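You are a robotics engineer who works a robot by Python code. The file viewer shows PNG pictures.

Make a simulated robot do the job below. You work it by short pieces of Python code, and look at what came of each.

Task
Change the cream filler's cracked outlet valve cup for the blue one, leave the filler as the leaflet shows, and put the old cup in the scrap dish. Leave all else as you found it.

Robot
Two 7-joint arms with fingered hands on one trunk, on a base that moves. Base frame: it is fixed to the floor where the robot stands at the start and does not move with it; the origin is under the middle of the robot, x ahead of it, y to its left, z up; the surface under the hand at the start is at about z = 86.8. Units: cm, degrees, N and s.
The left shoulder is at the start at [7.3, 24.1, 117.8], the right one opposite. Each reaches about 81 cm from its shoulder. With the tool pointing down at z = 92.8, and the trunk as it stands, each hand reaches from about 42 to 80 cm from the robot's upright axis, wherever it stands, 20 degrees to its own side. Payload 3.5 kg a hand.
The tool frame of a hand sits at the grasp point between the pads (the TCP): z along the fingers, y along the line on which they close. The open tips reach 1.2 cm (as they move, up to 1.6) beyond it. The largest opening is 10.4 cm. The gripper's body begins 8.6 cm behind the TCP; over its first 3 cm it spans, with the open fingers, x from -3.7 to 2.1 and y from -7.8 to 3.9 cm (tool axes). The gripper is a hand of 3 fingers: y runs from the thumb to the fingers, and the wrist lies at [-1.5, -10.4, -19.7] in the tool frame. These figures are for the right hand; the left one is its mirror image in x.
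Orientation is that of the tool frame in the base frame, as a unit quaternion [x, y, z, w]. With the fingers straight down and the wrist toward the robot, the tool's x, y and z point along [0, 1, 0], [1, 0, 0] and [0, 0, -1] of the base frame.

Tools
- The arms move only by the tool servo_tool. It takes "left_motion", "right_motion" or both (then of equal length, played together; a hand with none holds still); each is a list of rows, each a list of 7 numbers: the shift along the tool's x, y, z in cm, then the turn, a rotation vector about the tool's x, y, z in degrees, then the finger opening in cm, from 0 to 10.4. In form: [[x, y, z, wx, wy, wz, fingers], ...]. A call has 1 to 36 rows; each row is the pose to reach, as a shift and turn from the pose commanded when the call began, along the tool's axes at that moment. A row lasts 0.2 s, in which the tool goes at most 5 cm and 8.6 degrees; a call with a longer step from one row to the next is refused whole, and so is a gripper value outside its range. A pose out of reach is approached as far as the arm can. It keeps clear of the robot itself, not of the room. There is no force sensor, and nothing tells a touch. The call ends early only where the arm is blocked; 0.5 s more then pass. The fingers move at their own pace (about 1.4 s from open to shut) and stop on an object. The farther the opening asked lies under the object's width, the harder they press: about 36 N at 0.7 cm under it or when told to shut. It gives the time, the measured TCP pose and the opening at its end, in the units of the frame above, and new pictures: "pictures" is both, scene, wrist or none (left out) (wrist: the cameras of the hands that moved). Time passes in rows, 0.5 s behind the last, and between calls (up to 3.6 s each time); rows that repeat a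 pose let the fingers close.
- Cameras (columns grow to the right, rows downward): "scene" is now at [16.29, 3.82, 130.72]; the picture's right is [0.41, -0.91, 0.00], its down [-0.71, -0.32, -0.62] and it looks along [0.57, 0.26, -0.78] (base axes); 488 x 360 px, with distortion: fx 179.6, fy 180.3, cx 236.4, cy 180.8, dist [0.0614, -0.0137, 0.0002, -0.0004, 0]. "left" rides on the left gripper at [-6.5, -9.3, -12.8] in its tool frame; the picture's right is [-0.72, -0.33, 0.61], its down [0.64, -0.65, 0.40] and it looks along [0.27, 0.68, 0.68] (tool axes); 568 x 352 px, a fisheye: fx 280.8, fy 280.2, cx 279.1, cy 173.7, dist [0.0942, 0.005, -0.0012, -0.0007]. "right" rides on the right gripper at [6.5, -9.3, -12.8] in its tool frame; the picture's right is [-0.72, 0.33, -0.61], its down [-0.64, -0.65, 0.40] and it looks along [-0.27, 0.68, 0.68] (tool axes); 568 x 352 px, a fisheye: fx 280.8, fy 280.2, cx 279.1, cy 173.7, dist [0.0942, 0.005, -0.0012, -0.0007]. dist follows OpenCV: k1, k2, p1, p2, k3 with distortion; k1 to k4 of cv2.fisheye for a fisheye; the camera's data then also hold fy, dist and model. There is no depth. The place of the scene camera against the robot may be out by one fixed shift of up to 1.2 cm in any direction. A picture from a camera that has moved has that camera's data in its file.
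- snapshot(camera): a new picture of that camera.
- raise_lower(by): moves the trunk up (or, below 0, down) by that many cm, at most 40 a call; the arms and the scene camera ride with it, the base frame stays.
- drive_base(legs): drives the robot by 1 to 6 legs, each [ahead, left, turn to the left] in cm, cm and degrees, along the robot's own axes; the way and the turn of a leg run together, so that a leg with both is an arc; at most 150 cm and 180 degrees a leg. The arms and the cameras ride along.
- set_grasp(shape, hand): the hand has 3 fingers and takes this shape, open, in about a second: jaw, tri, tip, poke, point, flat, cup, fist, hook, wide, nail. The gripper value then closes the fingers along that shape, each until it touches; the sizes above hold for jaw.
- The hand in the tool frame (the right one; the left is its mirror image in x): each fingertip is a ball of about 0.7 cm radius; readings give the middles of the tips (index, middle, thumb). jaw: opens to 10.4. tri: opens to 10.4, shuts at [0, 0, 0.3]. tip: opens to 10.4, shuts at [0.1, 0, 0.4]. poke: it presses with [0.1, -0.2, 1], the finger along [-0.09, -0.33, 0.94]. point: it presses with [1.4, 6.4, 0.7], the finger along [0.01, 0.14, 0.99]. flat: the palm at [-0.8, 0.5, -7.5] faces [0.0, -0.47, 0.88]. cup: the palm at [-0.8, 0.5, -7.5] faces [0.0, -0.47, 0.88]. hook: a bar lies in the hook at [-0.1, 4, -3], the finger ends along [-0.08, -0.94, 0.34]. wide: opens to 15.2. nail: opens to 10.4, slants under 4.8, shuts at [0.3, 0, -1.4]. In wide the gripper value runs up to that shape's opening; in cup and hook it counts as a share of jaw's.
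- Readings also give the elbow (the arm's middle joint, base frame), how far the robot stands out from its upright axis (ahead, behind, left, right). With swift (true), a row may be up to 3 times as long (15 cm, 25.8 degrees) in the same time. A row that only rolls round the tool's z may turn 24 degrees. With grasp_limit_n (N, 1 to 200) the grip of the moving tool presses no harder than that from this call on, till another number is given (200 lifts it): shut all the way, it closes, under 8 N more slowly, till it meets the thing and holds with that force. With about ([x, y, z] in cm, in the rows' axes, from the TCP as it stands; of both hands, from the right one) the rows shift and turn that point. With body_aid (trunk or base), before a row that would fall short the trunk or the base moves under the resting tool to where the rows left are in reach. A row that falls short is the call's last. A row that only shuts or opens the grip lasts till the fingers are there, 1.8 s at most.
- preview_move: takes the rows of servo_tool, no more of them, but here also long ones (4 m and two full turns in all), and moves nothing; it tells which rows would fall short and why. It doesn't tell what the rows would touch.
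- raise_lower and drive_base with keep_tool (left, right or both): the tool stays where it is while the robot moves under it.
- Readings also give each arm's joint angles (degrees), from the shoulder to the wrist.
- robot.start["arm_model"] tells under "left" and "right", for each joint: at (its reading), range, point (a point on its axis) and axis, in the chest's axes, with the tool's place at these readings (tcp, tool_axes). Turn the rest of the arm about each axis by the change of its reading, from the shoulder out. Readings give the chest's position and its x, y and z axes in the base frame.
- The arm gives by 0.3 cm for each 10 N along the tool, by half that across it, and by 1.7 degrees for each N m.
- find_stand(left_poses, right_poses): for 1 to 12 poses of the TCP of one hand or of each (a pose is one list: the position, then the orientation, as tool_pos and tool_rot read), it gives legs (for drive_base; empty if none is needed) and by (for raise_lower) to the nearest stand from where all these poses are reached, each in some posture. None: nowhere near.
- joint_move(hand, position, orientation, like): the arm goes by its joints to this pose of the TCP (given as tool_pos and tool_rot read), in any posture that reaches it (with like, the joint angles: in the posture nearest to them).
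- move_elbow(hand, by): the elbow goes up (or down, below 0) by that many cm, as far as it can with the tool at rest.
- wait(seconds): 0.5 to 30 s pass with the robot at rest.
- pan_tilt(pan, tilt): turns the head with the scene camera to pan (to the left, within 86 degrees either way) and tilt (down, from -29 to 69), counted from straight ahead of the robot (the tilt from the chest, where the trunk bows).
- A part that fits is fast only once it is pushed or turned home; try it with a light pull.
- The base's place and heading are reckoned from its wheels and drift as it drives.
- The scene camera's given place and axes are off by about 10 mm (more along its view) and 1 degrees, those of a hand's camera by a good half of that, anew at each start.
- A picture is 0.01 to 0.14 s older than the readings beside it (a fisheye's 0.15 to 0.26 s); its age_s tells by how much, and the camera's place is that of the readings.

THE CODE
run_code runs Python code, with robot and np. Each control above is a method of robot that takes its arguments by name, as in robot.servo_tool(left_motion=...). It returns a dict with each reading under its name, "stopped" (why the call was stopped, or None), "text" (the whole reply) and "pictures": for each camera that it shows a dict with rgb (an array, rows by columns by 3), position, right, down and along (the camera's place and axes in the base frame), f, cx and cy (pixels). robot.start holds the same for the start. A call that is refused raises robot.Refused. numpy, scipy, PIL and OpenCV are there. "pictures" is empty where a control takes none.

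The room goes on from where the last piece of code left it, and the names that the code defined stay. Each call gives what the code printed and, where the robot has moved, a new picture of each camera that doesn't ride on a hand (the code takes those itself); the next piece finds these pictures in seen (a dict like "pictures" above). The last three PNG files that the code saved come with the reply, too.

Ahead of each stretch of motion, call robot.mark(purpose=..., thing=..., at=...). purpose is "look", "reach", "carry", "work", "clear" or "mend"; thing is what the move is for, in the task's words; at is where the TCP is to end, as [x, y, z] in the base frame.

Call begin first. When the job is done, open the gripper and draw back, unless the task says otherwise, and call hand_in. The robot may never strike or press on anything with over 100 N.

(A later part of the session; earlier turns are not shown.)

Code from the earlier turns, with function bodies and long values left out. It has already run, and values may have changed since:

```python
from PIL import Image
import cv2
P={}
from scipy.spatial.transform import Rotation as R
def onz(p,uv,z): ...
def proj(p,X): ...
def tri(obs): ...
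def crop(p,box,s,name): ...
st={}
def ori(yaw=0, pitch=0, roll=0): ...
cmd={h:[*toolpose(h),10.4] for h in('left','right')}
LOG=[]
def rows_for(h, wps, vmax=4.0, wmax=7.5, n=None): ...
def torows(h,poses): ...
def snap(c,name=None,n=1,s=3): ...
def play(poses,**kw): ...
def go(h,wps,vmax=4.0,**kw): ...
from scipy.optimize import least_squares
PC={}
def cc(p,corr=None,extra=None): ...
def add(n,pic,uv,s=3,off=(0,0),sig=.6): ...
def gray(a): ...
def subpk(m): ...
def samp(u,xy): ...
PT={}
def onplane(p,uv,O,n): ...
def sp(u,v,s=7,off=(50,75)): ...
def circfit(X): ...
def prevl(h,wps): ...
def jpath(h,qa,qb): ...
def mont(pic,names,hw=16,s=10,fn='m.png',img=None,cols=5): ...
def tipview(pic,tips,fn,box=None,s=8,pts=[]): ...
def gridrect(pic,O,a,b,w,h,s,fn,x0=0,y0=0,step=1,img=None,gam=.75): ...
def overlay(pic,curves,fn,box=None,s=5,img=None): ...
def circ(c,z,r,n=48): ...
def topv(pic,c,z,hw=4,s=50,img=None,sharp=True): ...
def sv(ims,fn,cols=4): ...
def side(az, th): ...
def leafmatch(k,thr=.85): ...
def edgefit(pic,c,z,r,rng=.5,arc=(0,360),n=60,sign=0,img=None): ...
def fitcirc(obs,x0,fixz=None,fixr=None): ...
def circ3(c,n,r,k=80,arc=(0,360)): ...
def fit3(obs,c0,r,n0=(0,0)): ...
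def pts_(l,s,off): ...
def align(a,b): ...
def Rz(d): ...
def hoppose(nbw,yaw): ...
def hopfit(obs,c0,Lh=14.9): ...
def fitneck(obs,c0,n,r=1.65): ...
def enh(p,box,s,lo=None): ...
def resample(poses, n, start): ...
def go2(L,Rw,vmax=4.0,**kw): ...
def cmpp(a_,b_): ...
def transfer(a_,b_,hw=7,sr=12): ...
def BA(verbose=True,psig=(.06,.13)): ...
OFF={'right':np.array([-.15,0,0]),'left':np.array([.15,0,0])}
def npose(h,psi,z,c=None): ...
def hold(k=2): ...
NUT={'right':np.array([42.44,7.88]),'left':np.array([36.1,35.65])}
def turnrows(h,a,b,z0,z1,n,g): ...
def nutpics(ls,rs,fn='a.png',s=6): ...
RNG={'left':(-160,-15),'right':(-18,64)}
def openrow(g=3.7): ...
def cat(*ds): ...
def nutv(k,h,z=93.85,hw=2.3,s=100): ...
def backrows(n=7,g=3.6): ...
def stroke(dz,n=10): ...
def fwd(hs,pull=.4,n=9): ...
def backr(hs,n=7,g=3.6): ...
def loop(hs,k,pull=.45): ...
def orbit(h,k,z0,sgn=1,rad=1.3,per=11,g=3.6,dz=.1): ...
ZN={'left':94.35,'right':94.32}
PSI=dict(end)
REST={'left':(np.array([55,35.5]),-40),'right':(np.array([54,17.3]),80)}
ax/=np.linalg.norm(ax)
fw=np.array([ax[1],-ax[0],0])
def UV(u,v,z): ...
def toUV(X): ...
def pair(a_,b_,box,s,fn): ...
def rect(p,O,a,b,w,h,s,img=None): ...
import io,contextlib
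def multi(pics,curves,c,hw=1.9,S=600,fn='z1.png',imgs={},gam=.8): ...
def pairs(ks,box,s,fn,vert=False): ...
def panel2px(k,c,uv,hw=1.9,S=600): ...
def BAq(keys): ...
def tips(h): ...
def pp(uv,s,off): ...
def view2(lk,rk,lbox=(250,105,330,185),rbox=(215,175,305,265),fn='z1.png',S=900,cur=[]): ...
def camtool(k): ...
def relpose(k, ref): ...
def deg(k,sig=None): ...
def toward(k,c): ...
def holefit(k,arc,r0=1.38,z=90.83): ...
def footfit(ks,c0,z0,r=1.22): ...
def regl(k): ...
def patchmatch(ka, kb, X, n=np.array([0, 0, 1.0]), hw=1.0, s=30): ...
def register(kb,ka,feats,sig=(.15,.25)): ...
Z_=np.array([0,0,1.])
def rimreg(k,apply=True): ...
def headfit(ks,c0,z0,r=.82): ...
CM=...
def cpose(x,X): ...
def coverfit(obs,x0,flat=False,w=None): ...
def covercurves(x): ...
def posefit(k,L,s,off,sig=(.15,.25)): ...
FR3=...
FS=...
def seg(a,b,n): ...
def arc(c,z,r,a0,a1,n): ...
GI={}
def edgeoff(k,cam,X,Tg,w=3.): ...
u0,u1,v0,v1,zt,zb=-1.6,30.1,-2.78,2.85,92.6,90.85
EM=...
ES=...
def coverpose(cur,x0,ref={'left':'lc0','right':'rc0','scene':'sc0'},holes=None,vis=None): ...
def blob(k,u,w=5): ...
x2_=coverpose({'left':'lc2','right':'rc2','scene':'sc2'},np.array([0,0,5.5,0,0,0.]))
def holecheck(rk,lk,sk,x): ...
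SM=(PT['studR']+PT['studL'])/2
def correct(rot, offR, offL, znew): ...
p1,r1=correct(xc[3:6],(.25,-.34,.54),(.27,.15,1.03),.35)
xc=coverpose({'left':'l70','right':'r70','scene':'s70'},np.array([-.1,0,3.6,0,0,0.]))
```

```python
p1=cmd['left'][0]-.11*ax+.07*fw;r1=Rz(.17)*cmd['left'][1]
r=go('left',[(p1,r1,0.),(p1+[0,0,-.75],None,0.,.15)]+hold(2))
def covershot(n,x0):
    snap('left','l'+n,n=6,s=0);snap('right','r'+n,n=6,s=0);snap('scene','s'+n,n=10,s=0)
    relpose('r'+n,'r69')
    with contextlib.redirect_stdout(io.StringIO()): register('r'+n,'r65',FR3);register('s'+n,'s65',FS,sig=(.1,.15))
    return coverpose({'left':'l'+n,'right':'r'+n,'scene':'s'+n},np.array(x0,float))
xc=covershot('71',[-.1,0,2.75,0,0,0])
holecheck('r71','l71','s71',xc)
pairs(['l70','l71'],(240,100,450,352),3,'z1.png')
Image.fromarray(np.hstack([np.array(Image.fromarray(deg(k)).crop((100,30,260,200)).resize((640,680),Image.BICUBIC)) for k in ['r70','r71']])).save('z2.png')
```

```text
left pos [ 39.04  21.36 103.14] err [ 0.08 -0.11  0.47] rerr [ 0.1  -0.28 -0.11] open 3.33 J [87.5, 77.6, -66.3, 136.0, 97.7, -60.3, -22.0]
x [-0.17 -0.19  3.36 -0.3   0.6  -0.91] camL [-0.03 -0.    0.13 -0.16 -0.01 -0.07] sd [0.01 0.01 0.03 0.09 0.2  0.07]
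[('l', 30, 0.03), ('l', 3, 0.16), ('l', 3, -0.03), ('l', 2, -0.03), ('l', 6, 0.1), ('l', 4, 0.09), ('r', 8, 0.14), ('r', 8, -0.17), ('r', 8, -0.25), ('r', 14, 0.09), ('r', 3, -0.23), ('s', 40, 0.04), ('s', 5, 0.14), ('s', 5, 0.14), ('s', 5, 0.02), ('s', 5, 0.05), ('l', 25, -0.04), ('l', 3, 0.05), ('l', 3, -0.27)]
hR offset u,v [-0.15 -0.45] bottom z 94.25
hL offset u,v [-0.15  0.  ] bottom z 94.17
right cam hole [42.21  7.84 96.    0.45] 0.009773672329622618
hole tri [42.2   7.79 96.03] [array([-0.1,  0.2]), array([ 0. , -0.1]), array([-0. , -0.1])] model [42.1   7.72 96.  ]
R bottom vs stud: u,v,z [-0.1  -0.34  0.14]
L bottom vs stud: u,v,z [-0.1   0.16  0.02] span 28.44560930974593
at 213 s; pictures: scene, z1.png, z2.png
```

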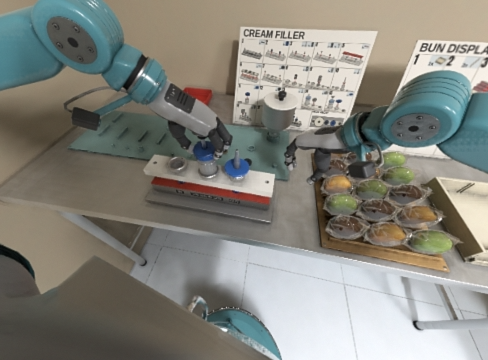

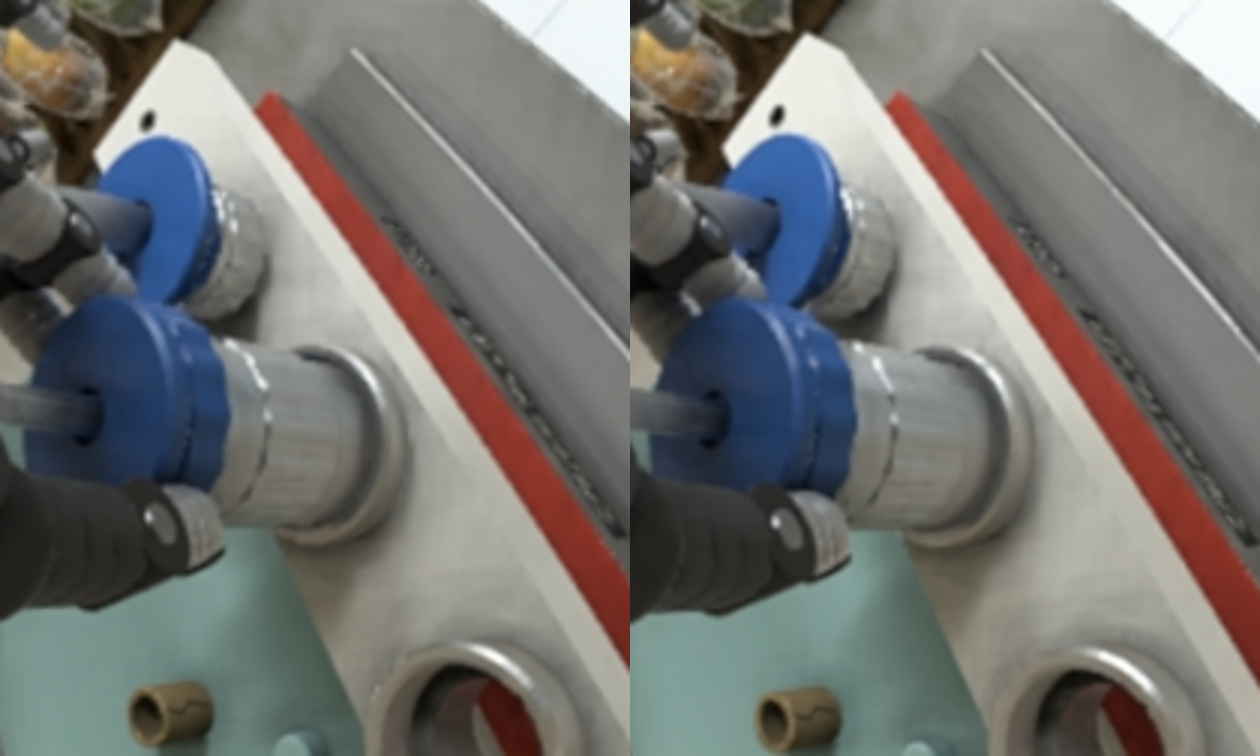

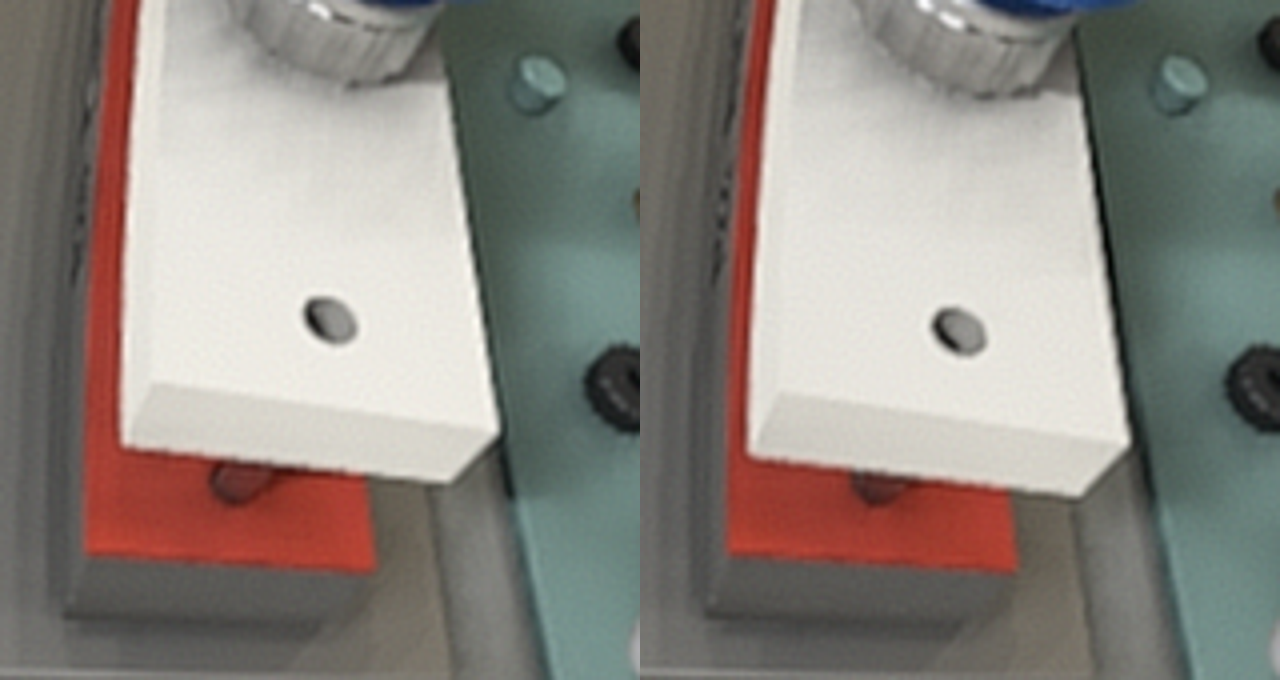

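```python
p1=cmd['left'][0].copy();p1[2]=103.72
robot.mark(purpose='mend',thing='cover with pump and nozzle',at=list(map(float,p1)))
r=go('left',[(p1,None,0.,.4)]+hold(3))
xc=covershot('72',[-.1,0,3.75,0,0,0])
holecheck('r72','l72','s72',xc)
```

```text
left pos [ 39.12  21.46 103.75] err [ 0.16 -0.01  0.03] rerr [ 0.07  0.06 -0.22] open 3.28 J [88.3, 77.2, -65.6, 135.5, 98.8, -61.6, -22.0]
x [-0.06 -0.03  3.83  0.52  0.27 -0.76] camL [-0.01 -0.05  0.13 -0.15 -0.13  0.15] sd [0.01 0.01 0.03 0.09 0.22 0.06]
[('l', 30, 0.01), ('l', 3, 0.12), ('l', 3, -0.0), ('l', 2, 0.03), ('l', 6, 0.08), ('l', 4, 0.07), ('r', 8, 0.16), ('r', 8, -0.24), ('r', 8, -0.05), ('r', 14, 0.08), ('r', 3, 0.26), ('s', 40, -0.01), ('s', 5, 0.01), ('s', 5, 0.14), ('s', 5, -0.12), ('s', 5, 0.0), ('l', 25, -0.01), ('l', 3, 0.44), ('l', 3, -0.28)]
hR offset u,v [ 0.01 -0.25] bottom z 94.55
hL offset u,v [0.   0.12] bottom z 94.82
right cam hole [42.38  8.   96.3   0.45] 0.009682197028972883
hole tri [42.36  7.97 96.34] [array([-0.1, -0.1]), array([0.1, 0.1]), array([ 0.1, -0. ])] model [42.25  7.89 96.3 ]
R bottom vs stud: u,v,z [ 0.06 -0.13  0.44]
L bottom vs stud: u,v,z [0.1  0.27 0.69] span 28.483970506025084
at 214 s; pictures: scene
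```

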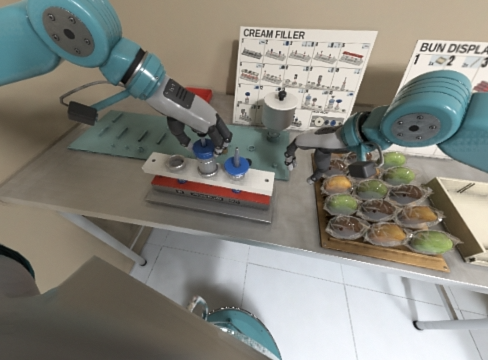

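```python
p1=cmd['left'][0]-.06*ax-.05*fw;B=SM+[0,0,0];p1=B+Rz(.72).apply(p1-B);r1=Rz(.72)*cmd['left'][1]
r=go('left',[(p1,r1,0.)]+hold(3))
xc=covershot('73',[-.1,0,3.8,0.5,0,0])
holecheck('r73','l73','s73',xc)
```

```text
left pos [ 39.04  21.41 103.72] err [0.11 0.02 0.  ] rerr [0.27 0.2  0.13] open 3.28 J [88.4, 76.9, -65.6, 135.8, 97.8, -61.8, -20.2]
x [-0.02 -0.09  3.78  0.54  0.1   0.3 ] camL [ 0.01 -0.07  0.05 -0.01 -0.08 -0.09] sd [0.01 0.02 0.03 0.1  0.2  0.07]
[('l', 30, 0.05), ('l', 3, 0.04), ('l', 3, 0.07), ('l', 2, -0.06), ('l', 6, 0.12), ('l', 4, 0.07), ('r', 8, 0.09), ('r', 8, -0.15), ('r', 8, -0.23), ('r', 14, 0.03), ('r', 3, 0.02), ('s', 40, 0.07), ('s', 5, -0.1), ('s', 5, 0.23), ('s', 5, 0.2), ('s', 5, 0.14), ('l', 25, -0.06), ('l', 3, -0.39), ('l', 1, -0.3)]
hR offset u,v [-0.06  0.04] bottom z 94.49
hL offset u,v [-0.07 -0.11] bottom z 94.77
right cam hole [42.67  8.01 96.24  0.45] 0.00802147499583758
hole tri [42.63  7.96 96.27] [array([-0.5,  0.2]), array([ 0.2, -0. ]), array([ 0. , -0.2])] model [42.54  7.88 96.24]
R bottom vs stud: u,v,z [-0.01  0.14  0.38]
L bottom vs stud: u,v,z [0.04 0.05 0.62] span 28.497693078629624
at 215 s; pictures: scene
```

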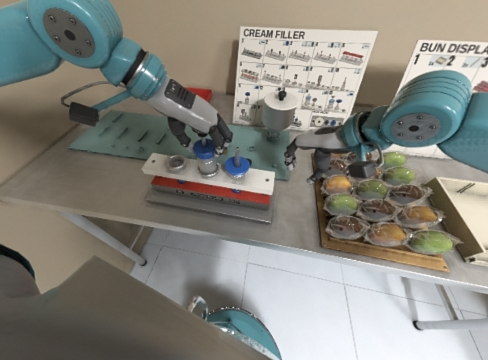

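```python
p1=cmd['left'][0]-.10*fw+[0,0,-.12]
r=go('left',[(p1,None,0.)]+hold(3))
xc=covershot('74',[-.1,0,3.66,0.5,0,0])
holecheck('r74','l74','s74',xc)
```

```text
left pos [ 38.93  21.44 103.69] err [0.1  0.07 0.09] rerr [0.27 0.2  0.13] open 3.28 J [88.3, 77.3, -65.6, 136.2, 97.9, -61.7, -20.2]
x [-0.14 -0.02  3.7   0.46 -0.39  0.35] camL [ 0.19  0.09  0.11  0.05 -0.23 -0.1 ] sd [0.02 0.02 0.03 0.11 0.21 0.07]
[('l', 30, -0.0), ('l', 3, 0.02), ('l', 3, -0.07), ('l', 2, 0.07), ('l', 6, 0.03), ('l', 4, 0.04), ('r', 8, 0.01), ('r', 8, -0.07), ('r', 8, -0.37), ('r', 14, -0.02), ('r', 3, -0.42), ('s', 40, 0.25), ('s', 5, 0.07), ('s', 5, 0.59), ('s', 5, 0.61), ('s', 5, 0.11), ('l', 25, -0.06), ('l', 3, 0.51), ('l', 2, -0.39)]
hR offset u,v [ 0.02 -0.04] bottom z 94.46
hL offset u,v [ 0.02 -0.21] bottom z 94.64
right cam hole [42.56  8.08 96.21  0.45] 0.007895736047637658
hole tri [42.51  8.01 96.23] [array([-0.9,  0.4]), array([ 0.5, -0.1]), array([ 0. , -0.5])] model [42.43  7.95 96.21]
R bottom vs stud: u,v,z [0.06 0.05 0.33]
L bottom vs stud: u,v,z [ 0.18 -0.04  0.48] span 28.562645664971246
at 216 s; pictures: scene
```

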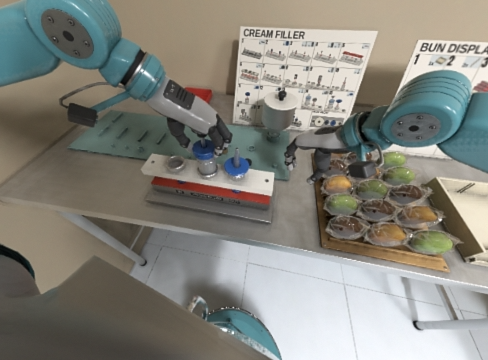

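```python
p1=cmd['left'][0]-.06*ax
robot.mark(purpose='carry',thing='cover with pump and nozzle',at=[float(p1[0]),float(p1[1]),99.9])
r=go('left',[(p1,None,0.),(p1+[0,0,-.1],None,0.),(p1+[0,0,-.65],None,0.,.11)]+hold(2))
xc=covershot('75',[-.1,0,3.1,0.4,0,0])
holecheck('r75','l75','s75',xc)
```

```text
left pos [ 38.98  21.28 102.92] err [ 0.14 -0.03 -0.03] rerr [0.27 0.2  0.13] open 3.28 J [87.4, 77.1, -66.1, 136.4, 96.5, -60.9, -20.0]
x [-0.18 -0.13  3.12  1.    0.57  0.37] camL [-0.07  0.01  0.01 -0.12 -0.08 -0.02] sd [0.01 0.01 0.03 0.09 0.21 0.07]
[('l', 30, 0.04), ('l', 3, 0.03), ('l', 3, 0.02), ('l', 2, 0.08), ('l', 6, 0.1), ('l', 4, 0.02), ('r', 8, 0.14), ('r', 8, -0.17), ('r', 8, -0.26), ('r', 14, 0.05), ('r', 3, -0.38), ('s', 40, 0.06), ('s', 5, 0.12), ('s', 5, 0.13), ('s', 5, 0.05), ('s', 5, -0.04), ('l', 25, -0.07), ('l', 3, 0.33), ('l', 5, -0.08)]
hR offset u,v [-0.05 -0.12] bottom z 93.7
hL offset u,v [-0.06 -0.3 ] bottom z 94.24
right cam hole [42.51  7.97 95.45  0.45] 0.011097033797811295
hole tri [42.48  7.93 95.49] [array([-0.3,  0. ]), array([0.2, 0. ]), array([ 0.1, -0.2])] model [42.39  7.84 95.45]
R bottom vs stud: u,v,z [ 0.01 -0.02 -0.4 ]
L bottom vs stud: u,v,z [ 0.02 -0.16  0.11] span 28.462895545210568
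at 218 s; pictures: scene
```

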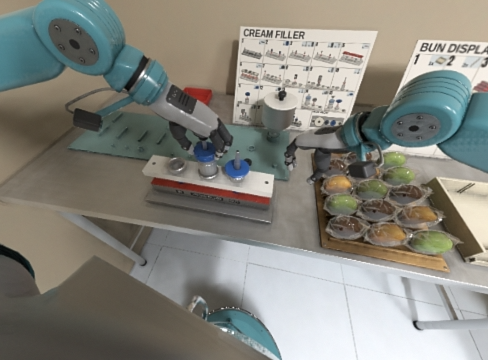

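```python
B=PT['studR'];p1=B+Rz(-.42).apply(cmd['left'][0]-B)+.02*fw;r1=Rz(-.42)*cmd['left'][1]
p0_,r0_=cmd['left'][0],cmd['left'][1]
rows=[(p0_+(p1-p0_)*t,R.from_rotvec([0,0,-.42*t],degrees=True)*r0_,0.) for t in (.25,.5,.75,1,1,1)]
r=play({'left':rows})
xc=covershot('76',[-.1,0,3.0,0.6,0,0])
holecheck('r76','l76','s76',xc)
```

```text
left pos [ 39.17  21.32 102.93] err [ 0.21 -0.02 -0.02] rerr [-0.11  0.15 -0.08] open 3.27 J [87.1, 77.3, -66.1, 136.1, 97.2, -60.4, -21.1]
x [-0.08 -0.17  3.04  0.33  0.21 -0.09] camL [ 0.05  0.01  0.11 -0.07 -0.17 -0.02] sd [0.01 0.01 0.03 0.1  0.21 0.07]
[('l', 30, 0.02), ('l', 3, 0.04), ('l', 3, 0.03), ('l', 2, -0.05), ('l', 6, 0.1), ('l', 4, -0.03), ('r', 8, 0.12), ('r', 8, -0.08), ('r', 8, -0.28), ('r', 14, 0.09), ('r', 3, -0.4), ('s', 40, 0.13), ('s', 5, 0.06), ('s', 5, 0.28), ('s', 5, 0.08), ('s', 5, 0.04), ('l', 25, -0.06), ('l', 3, 0.33), ('l', 4, -0.29)]
hR offset u,v [-0.14 -0.15] bottom z 93.8
hL offset u,v [-0.14 -0.1 ] bottom z 93.98
right cam hole [42.49  7.91 95.55  0.45] 0.007242616903165272
hole tri [42.47  7.85 95.59] [array([-0.3,  0.3]), array([ 0.2, -0.1]), array([-0. , -0.2])] model [42.38  7.78 95.55]
R bottom vs stud: u,v,z [-0.08 -0.04 -0.31]
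L bottom vs stud: u,v,z [-0.03  0.03 -0.16] span 28.501562541818757
at 219 s; pictures: scene
```

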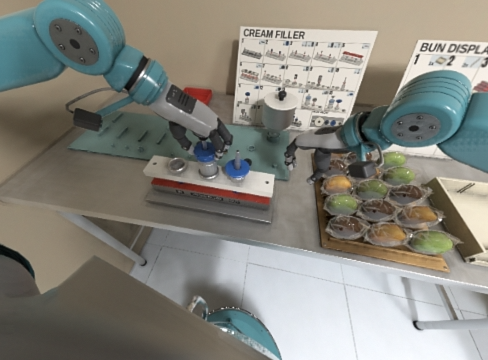

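```python
p1=cmd['left'][0]+.05*ax+.02*fw
r=go('left',[(p1+[0,0,-.6],None,0.,.2),(p1+[0,0,-2.3],None,0.,.34)]+hold(1))
xc=covershot('77',[-.1,0,.75,0.3,0,0])
if abs(xc[2]-.74)<.25 and st['left_tool_pos'][2]-cmd['left'][0][2]<.22:
    r=go('left',[(p1+[0,0,-3.15],None,0.,.18)]+hold(2))
    xc=covershot('78',[0,0,0,0,0,0]);k='78'
else: k='77'
Image.fromarray(np.hstack([np.array(Image.fromarray(deg(q)).crop((100,60,260,210)).resize((880,825),Image.BICUBIC)) for q in ['rc0','r'+k]])).save('z2.png')
pairs(['sc0','s'+k],(140,150,290,225),11,'z1.png',vert=True)
```

```text
left pos [ 39.05  21.42 100.64] err [ 0.08  0.02 -0.01] rerr [-0.11  0.15 -0.08] open 3.26 J [83.8, 78.0, -68.0, 136.5, 93.6, -57.2, -22.0]
x [-0.06 -0.1   0.79  0.61  0.46 -0.31] camL [ 0.08 -0.06  0.09 -0.05 -0.05 -0.02] sd [0.01 0.01 0.03 0.1  0.21 0.06]
[('l', 30, 0.06), ('l', 3, -0.07), ('l', 3, -0.05), ('l', 2, -0.15), ('l', 6, 0.11), ('l', 4, 0.01), ('r', 8, -0.03), ('r', 8, -0.05), ('r', 8, 0.07), ('r', 14, -0.03), ('r', 3, 0.23), ('s', 40, -0.05), ('s', 5, -0.07), ('s', 5, -0.07), ('s', 5, -0.04), ('s', 5, 0.13), ('l', 24, -0.02), ('l', 3, 0.11), ('l', 1, -3.46)]
hR offset u,v [-0.06 -0.17] bottom z 91.47
hL offset u,v [-0.07 -0.02] bottom z 91.82
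left pos [38.98 21.42 99.97] err [0.01 0.02 0.17] rerr [-0.09  0.04 -0.08] open 3.26 J [82.6, 78.4, -68.6, 136.8, 92.4, -56.0, -22.3]
x [-0.08 -0.1   0.02  0.16  0.18 -0.27] camL [-0.04  0.09 -0.   -0.12 -0.14  0.06] sd [0.01 0.01 0.03 0.1  0.2  0.06]
[('l', 30, -0.02), ('l', 3, 0.09), ('l', 3, 0.04), ('l', 2, 0.31), ('l', 6, -0.15), ('l', 4, 0.06), ('r', 8, -0.01), ('r', 8, -0.01), ('r', 8, 0.01), ('r', 14, 0.02), ('r', 3, -0.13), ('s', 40, -0.01), ('s', 5, -0.03), ('s', 5, -0.09), ('s', 5, 0.02), ('s', 5, -0.02), ('l', 23, 0.01), ('l', 3, -0.1), ('l', 1, -0.17)]
hR offset u,v [-0.07 -0.17] bottom z 90.82
hL offset u,v [-0.07 -0.04] bottom z 90.92
at 223 s; pictures: scene, z2.png, z1.png
```

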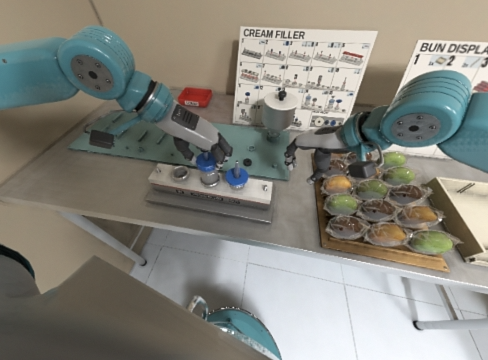

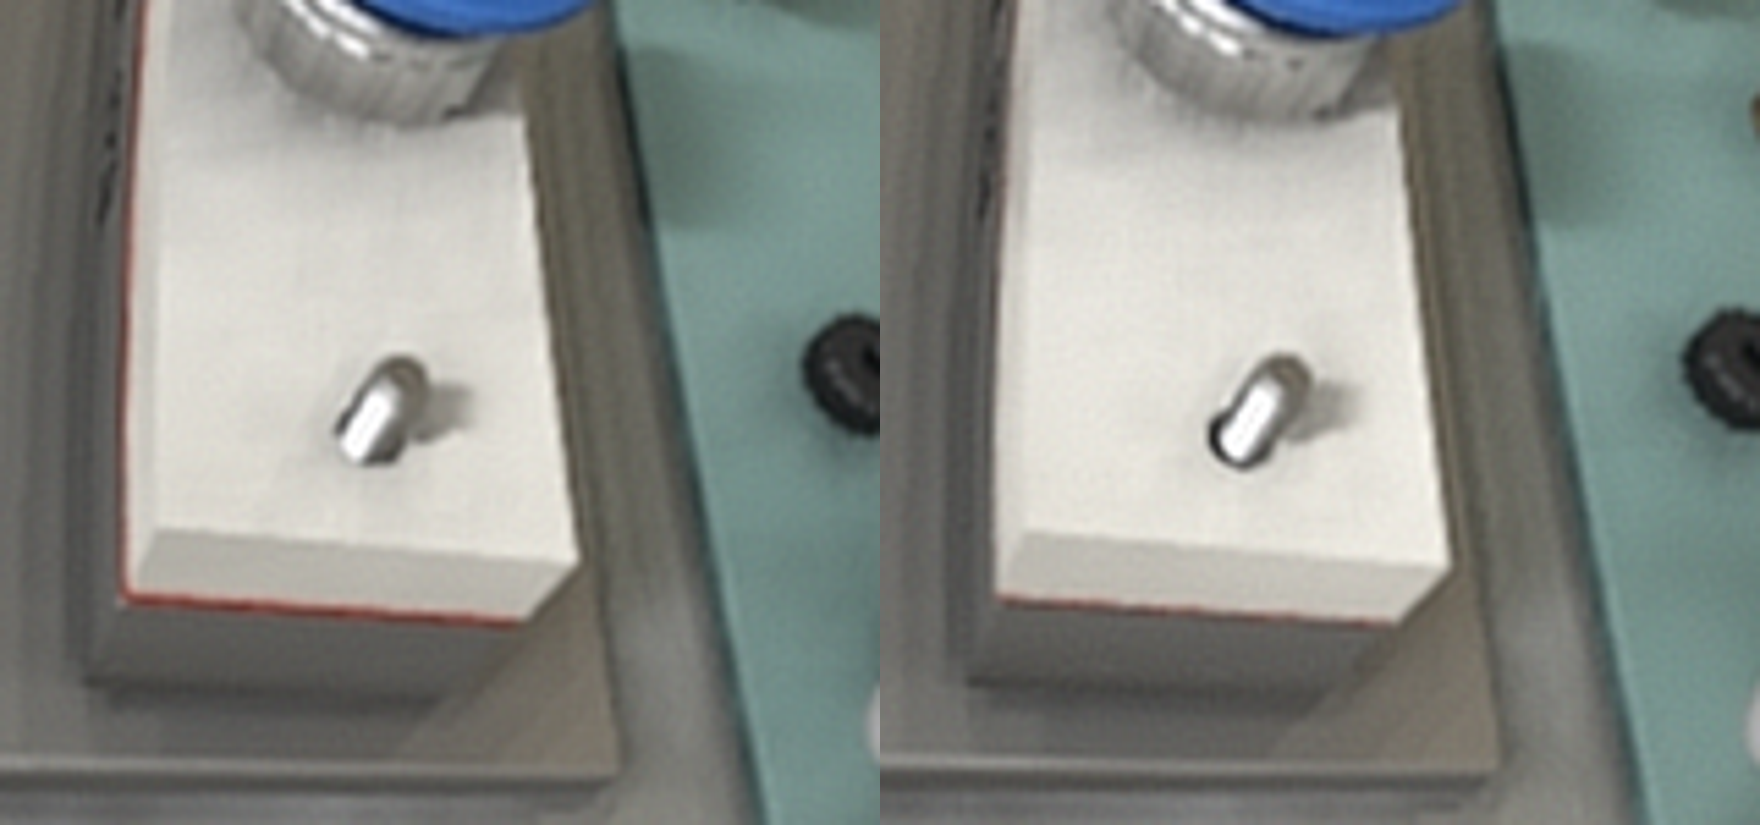

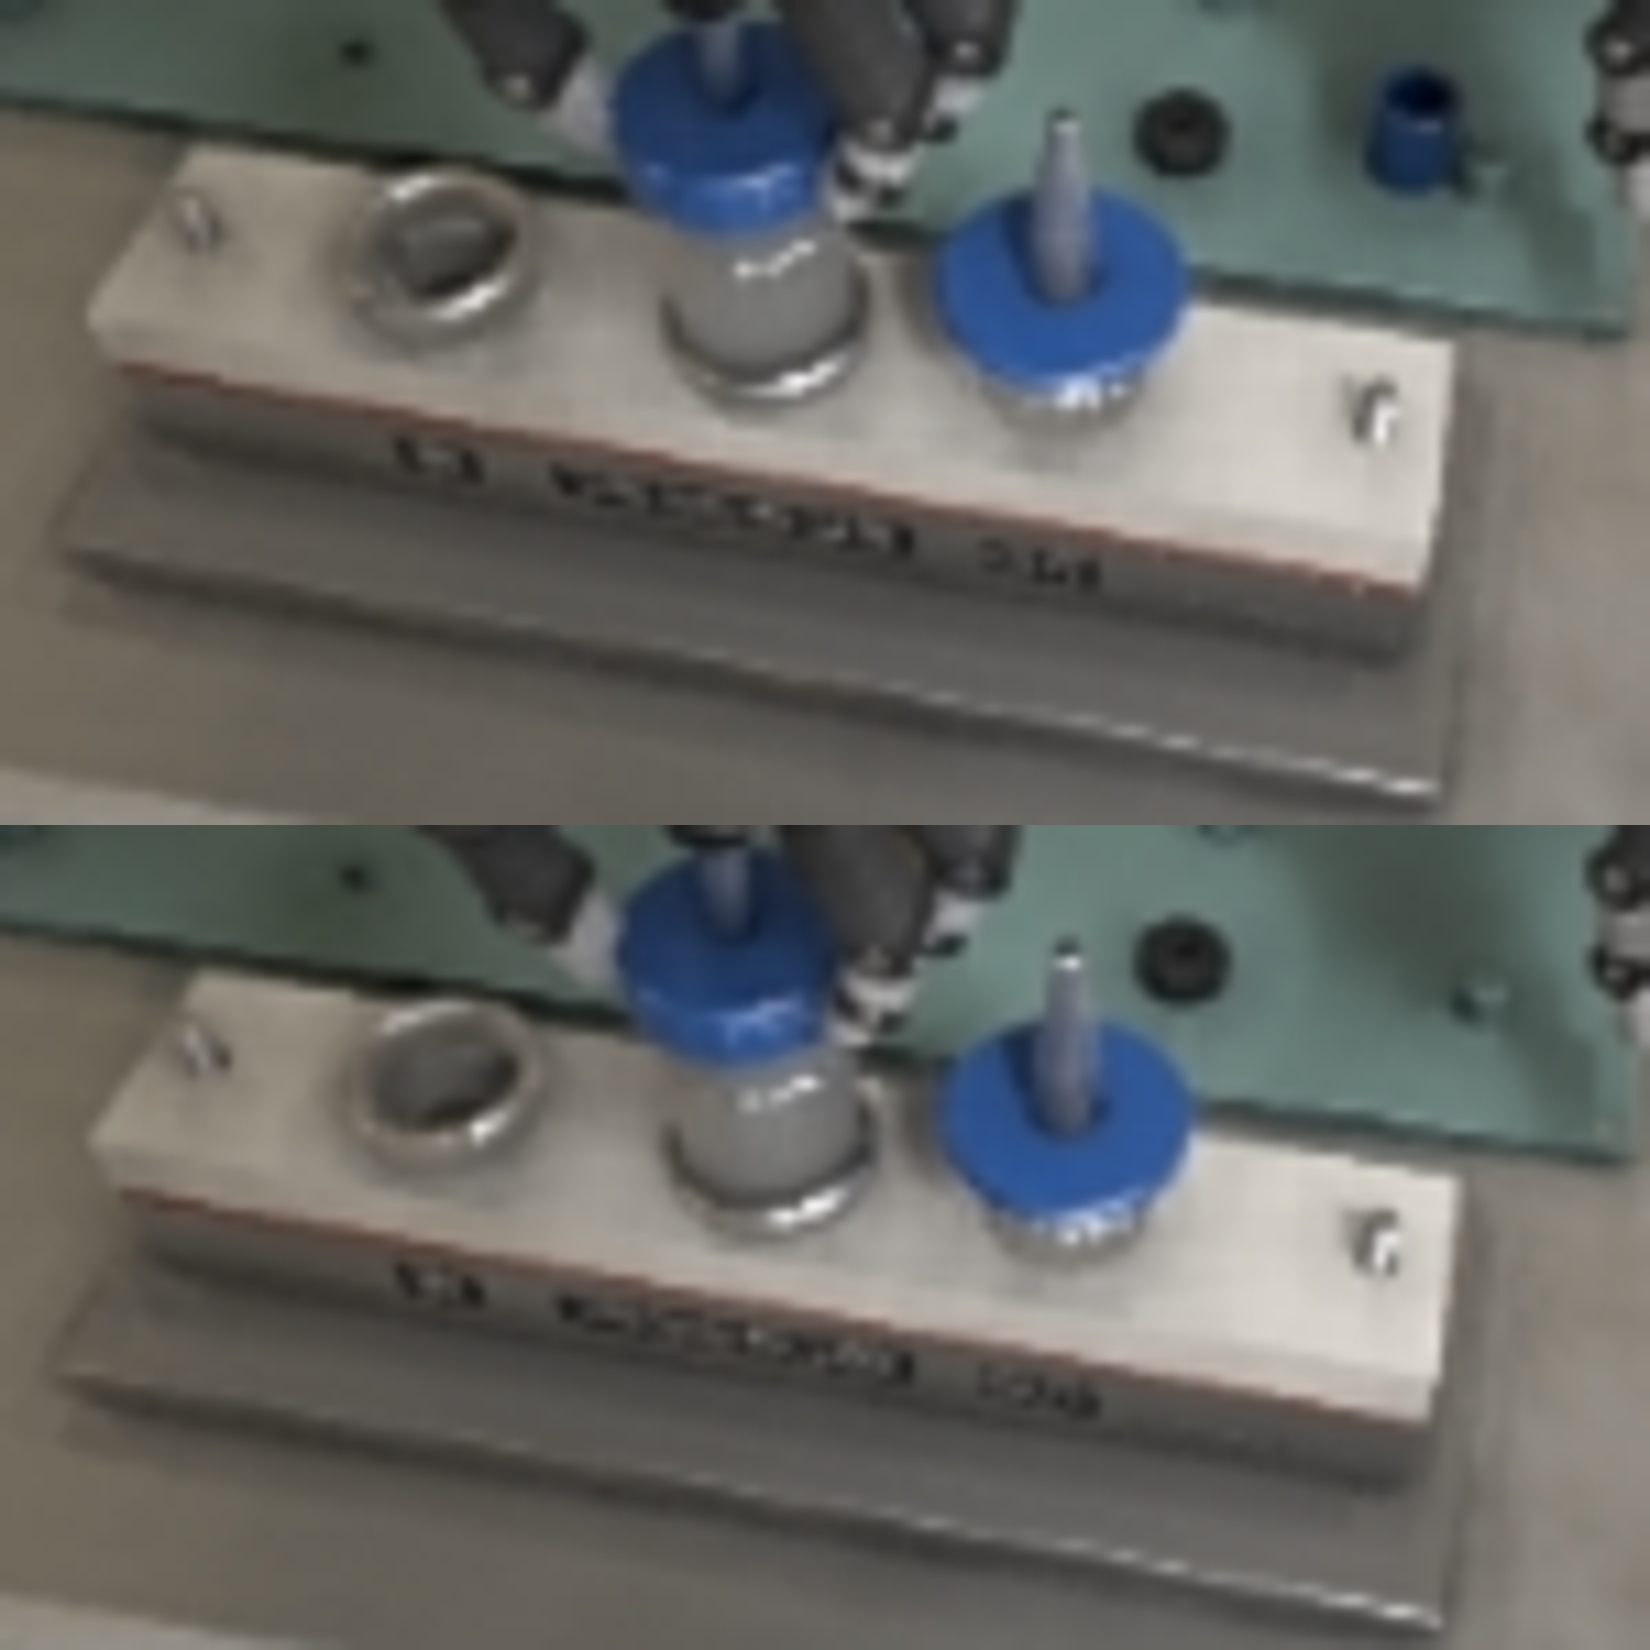

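```python
print(REST,RNG,PSI,ZN,OFF,NUT)
for k in ['l30','r30','l31','r31','l32','r32','l33','r33','l34','r34']:
    print(k,P[k]['tool'][0],np.round(P[k]['tool'][1].as_euler('zyx',degrees=True)))
import subprocess;print(subprocess.run('ls pics | head -5; ls pics | wc -l; cat now.json | head -c 600',shell=True,capture_output=True,text=True).stdout)
```

```text
{'left': (array([55. , 35.5]), -40), 'right': (array([54. , 17.3]), 80)} {'left': (-160, -15), 'right': (-18, 64)} {'left': -100, 'right': 25} {'left': 94.35, 'right': 94.32} {'right': array([-0.15,  0.  ,  0.  ]), 'left': array([0.15, 0.  , 0.  ])} {'right': array([42.44,  7.88]), 'left': array([36.1 , 35.65])}
l30 [36.26 35.69 94.31] [ 70.   0. 180.]
r30 [42.54  8.12 94.28] [-72.   0. 180.]
l31 [36.02 35.64 95.  ] [  10.    0. -180.]
r31 [42.46  8.1  94.93] [-115.    0. -180.]
l32 [54.96 35.36 88.44] [ -50.    0. -180.]
r32 [53.82 17.22 88.38] [-170.    0.  180.]
l33 [54.89 35.31 95.26] [ -50.    0. -180.]
r33 [53.81 17.3  95.  ] [-170.    0.  180.]
l34 [39.09 21.75 99.76] [ -13.   12. -177.]
r34 [48.    1.47 96.38] [-152.   -0. -180.]
000_left.json
000_left.png
000_right.json
000_right.png
000_scene.json
3574
{"scene": "pics/1903_scene"}
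at 223 s; pictures: none, as the robot has not moved
```

```python
for k in P:
    if k[0] in 'lr' and 'tool' in P[k] and (k[1]=='n' or (k[1:].isdigit() and 15<=int(k[1:])<=33)):
        y=P[k]['tool'][1].apply([0,1,0]);print(k,P[k]['tool'][0],round(np.degrees(np.arctan2(y[1],y[0]))),end=' | ')
nutpics(['l17','l30','l31'],['r17','r30','r31'],'z1.png')
nutpics(['l32','l33'],['r32','r33'],'z2.png')
import re
for i,t in enumerate(LOG):
    m=re.search(r'time_s: ([\d.]+)',t);a=re.search(r'left_tool_pos: (.*)',t);b=re.search(r'right_tool_pos: (.*)',t);c=re.search(r'left_opening: (.*)',t);d=re.search(r'right_opening: (.*)',t)
    if 45<float(m.group(1))<130: print(m.group(1),a.group(1),c.group(1),b.group(1),d.group(1))
```

```text
l15 [ 40.25  38.36 101.02] -60 | r15 [42.93  7.31 99.39] 15 | l16 [ 40.23  38.4  100.96] -60 | r16 [42.93  7.33 99.38] 15 | l17 [36.04 35.8  93.77] -160 | r17 [42.63  8.1  93.82] -18 | l18 [36.09 35.94 93.92] -160 | r18 [42.69  8.21 93.87] -18 | l19 [36.14 35.52 93.85] -15 | r19 [42.65  8.17 93.91] 64 | l20 [36.06 35.66 93.85] -160 | r20 [42.58  7.98 93.82] -18 | l21 [36.1  35.75 93.64] -160 | r21 [42.59  7.98 93.84] -18 | l22 [36.24 35.7  93.89] -160 | r22 [42.44  7.92 93.98] -18 | l23 [36.04 35.75 93.95] -130 | r23 [42.49  7.59 94.01] 12 | l24 [36.1  35.71 94.12] -160 | r24 [42.63  7.99 93.97] -18 | l25 [36.07 35.53 94.33] -15 | r25 [42.51  7.94 94.16] 64 | ln725 [36.31 35.55 94.53] -15 | rn401 [42.48  7.91 94.38] 64 | ln870 [36.26 35.67 94.45] -15 | rn483 [42.46  7.96 94.42] 64 | ln1015 [36.25 35.56 94.59] -15 | rn565 [42.45  8.18 94.3 ] 64 | l26 [36.07 35.79 94.32] -160 | r26 [42.57  8.03 94.24] -18 | l27 [36.15 35.77 94.7 ] -160 | r27 [42.58  8.08 94.58] -18 | l28 [36.02 35.84 94.48] -160 | r28 [42.37  7.95 94.46] -18 | l29 [36.18 35.65 94.62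] -160 | r29 [42.5   8.07 94.45] -18 | l30 [36.26 35.69 94.31] -160 | r30 [42.54  8.12 94.28] -18 | l31 [36.02 35.64 95.  ] -100 | r31 [42.46  8.1  94.93] 25 | l32 [54.96 35.36 88.44] -40 | r32 [53.82 17.22 88.38] 80 | l33 [54.89 35.31 95.26] -40 | r33 [53.81 17.3  95.  ] 80 | 46.6 [36.04, 35.8, 93.77] 4.26 [42.63, 8.1, 93.82] 4.29
47.8 [36.09, 35.94, 93.92] 2.18 [42.69, 8.21, 93.87] 1.55
51.0 [36.14, 35.52, 93.85] 1.49 [42.65, 8.17, 93.91] 1.38
55.0 [36.06, 35.66, 93.85] 3.8 [42.58, 7.98, 93.82] 3.74
55.8 [36.1, 35.75, 93.64] 3.41 [42.59, 7.98, 93.84] 2.59
57.7 [36.24, 35.7, 93.89] 1.94 [42.44, 7.92, 93.98] 2.31
59.2 [36.04, 35.75, 93.95] 1.77 [42.49, 7.59, 94.01] 1.44
61.4 [36.27, 35.65, 93.92] 2.12 [42.92, 7.67, 94.08] 2.05
68.3 [36.07, 35.71, 94.04] 1.86 [42.39, 8.13, 94.19] 2.09
71.5 [36.1, 35.71, 94.12] 3.42 [42.63, 7.99, 93.97] 3.56
74.5 [36.07, 35.53, 94.33] 1.8 [42.51, 7.94, 94.16] 1.89
81.5 [36.31, 35.55, 94.53] 1.8 [42.48, 7.91, 94.38] 1.99
87.7 [36.26, 35.67, 94.45] 1.68 [42.46, 7.96, 94.42] 1.9
93.6 [36.25, 35.56, 94.59] 1.87 [42.45, 8.18, 94.3] 1.64
96.8 [36.07, 35.79, 94.32] 3.59 [42.57, 8.03, 94.24] 3.54
102.6 [36.15, 35.77, 94.7] 3.56 [42.58, 8.08, 94.58] 3.53
108.4 [36.02, 35.84, 94.48] 3.65 [42.37, 7.95, 94.46] 3.51
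116.1 [36.18, 35.65, 94.62] 3.71 [42.5, 8.07, 94.45] 3.52
118.0 [36.26, 35.69, 94.31] 2.14 [42.54, 8.12, 94.28] 1.85
119.9 [36.02, 35.64, 95.0] 1.97 [42.46, 8.1, 94.93] 1.91
123.4 [54.96, 35.36, 88.44] 2.13 [53.82, 17.22, 88.38] 1.84
123.9 [54.95, 35.41, 88.08] 2.14 [53.9, 17.21, 88.04] 1.84
126.4 [54.89, 35.31, 95.26] 3.57 [53.81, 17.3, 95.0] 3.57
129.9 [39.09, 21.75, 99.76] 6.45 [48.0, 1.47, 96.38] 3.9
at 223 s; pictures: z1.png, z2.png
```

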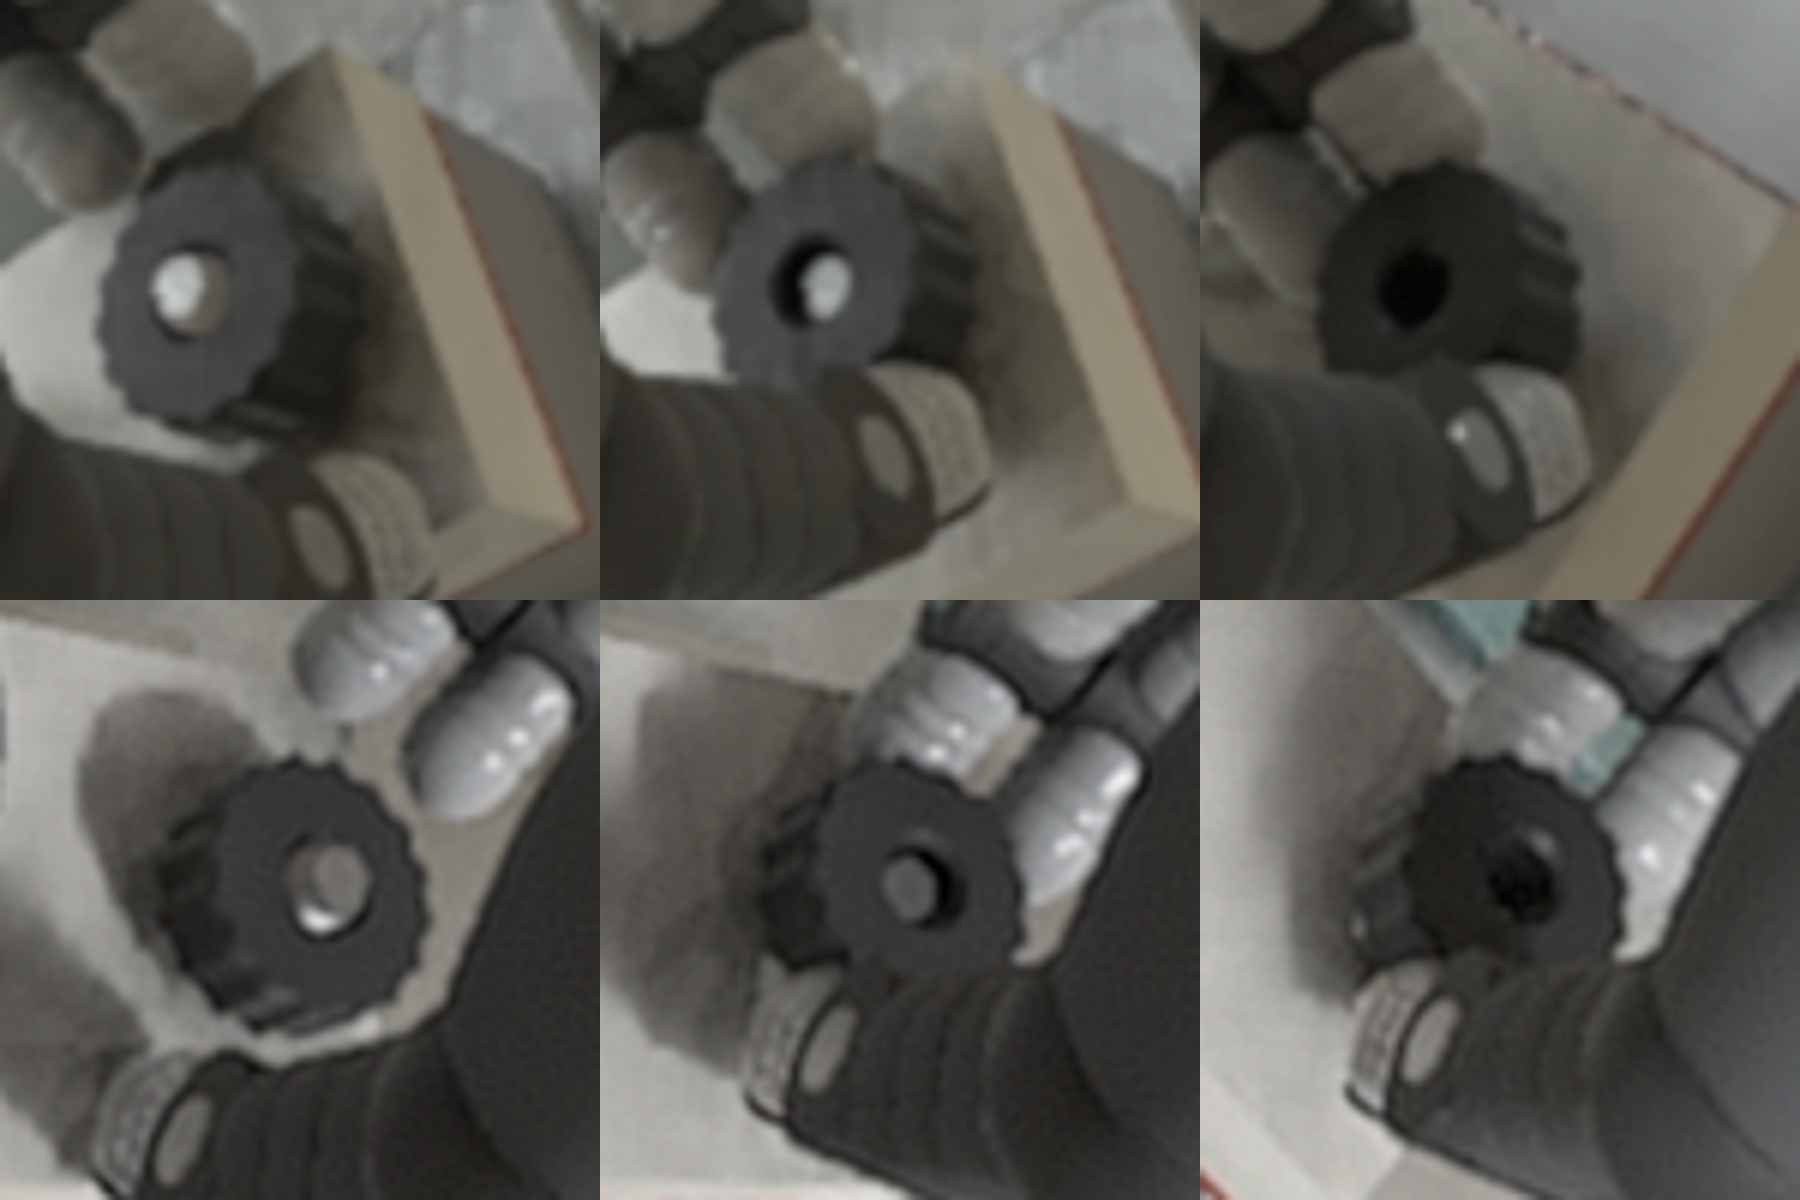

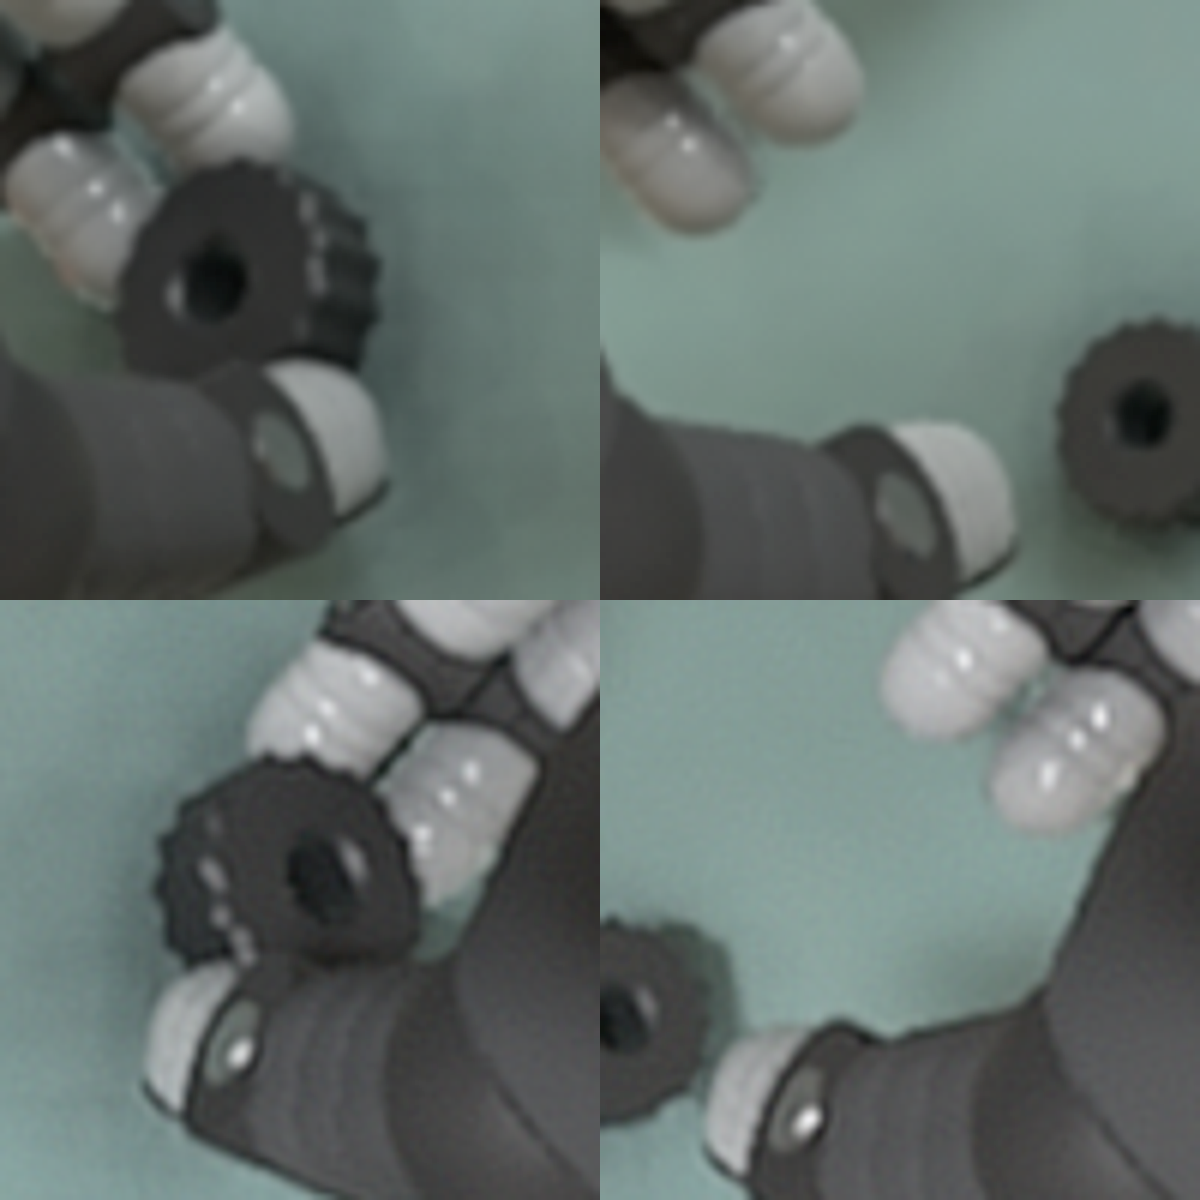

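```python
for h,k in (('left','l33'),('right','r33')):
    c=REST[h][0];e=edgefit(k,c,88.05,.47,.25,img=deg(k));print(h,fitcirc([(k,e)],[*c,88.05,.47],fixz=88.05),c)
e=edgefit('r65',REST['right'][0],88.05,.47,.25,img=deg('r65'));print(fitcirc([('r65',e)],[54,17.3,88.05,.47],fixz=88.05))
p0=cmd['left'][0].copy()
robot.mark(purpose='clear',thing='cover with pump and nozzle',at=list(map(float,p0+[0,0,8.5])))
r=go('left',[(None,None,6.6),(p0+[0,0,2],None,6.8,2),(p0+[0,0,8.5],None,6.8,3.4)])
def NP(h,z,g,v=None):
    p,r_=npose(h,REST[h][1],z,REST[h][0]);return (p,r_,g) if v is None else (p,r_,g,v)
wL=[([45,28,107.],ori(-62,-6),5.,3.2),NP('left',96,3.8,3.6),NP('left',90,3.8,3.),NP('left',88.05,3.7,.7)]
wR=[(None,None,None),([52,8,96.5],ori(70),3.8,2.),NP('right',94,3.8,2.2),NP('right',90,3.8,2.),NP('right',88.05,3.7,.7)]
a=rows_for('left',wL);b=rows_for('right',wR);print(len(a),len(b))
print(robot.preview_move(left_motion=torows('left',a))['text']);print(robot.preview_move(right_motion=torows('right',b))['text'])
snap('scene','s79',n=6,s=0);crop(P['s79'],(125,110,300,225),10,'z3.png')
```

```text
left (array([55.06, 35.3 , 88.05,  0.45]), np.float64(0.033013031574767704)) [55.  35.5]
right (array([53.89, 17.24, 88.05,  0.44]), np.float64(0.028607228455416023)) [54.  17.3]
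(array([53.94, 17.3 , 88.05,  0.43]), np.float64(0.020981388662475675))
left pos [ 39.06  21.33 108.45] err [ 0.09 -0.07  0.15] rerr [-0.09 -0.07  0.03] open 6.75 J [99.2, 74.9, -65.6, 132.4, 106.1, -67.6, -19.8]
13 15
every row is in reach
left fingertips at the last pose, as now bent (base frame): [[57.8, 32.3, 87.7], [58.9, 33.6, 87.7], [51.8, 38.1, 87.8]]
every row is in reach
right fingertips at the last pose, as now bent (base frame): [[53.8, 20.1, 87.7], [55.4, 19.8, 87.7], [53.4, 14.6, 87.8]]
at 226 s; pictures: scene, z3.png
```

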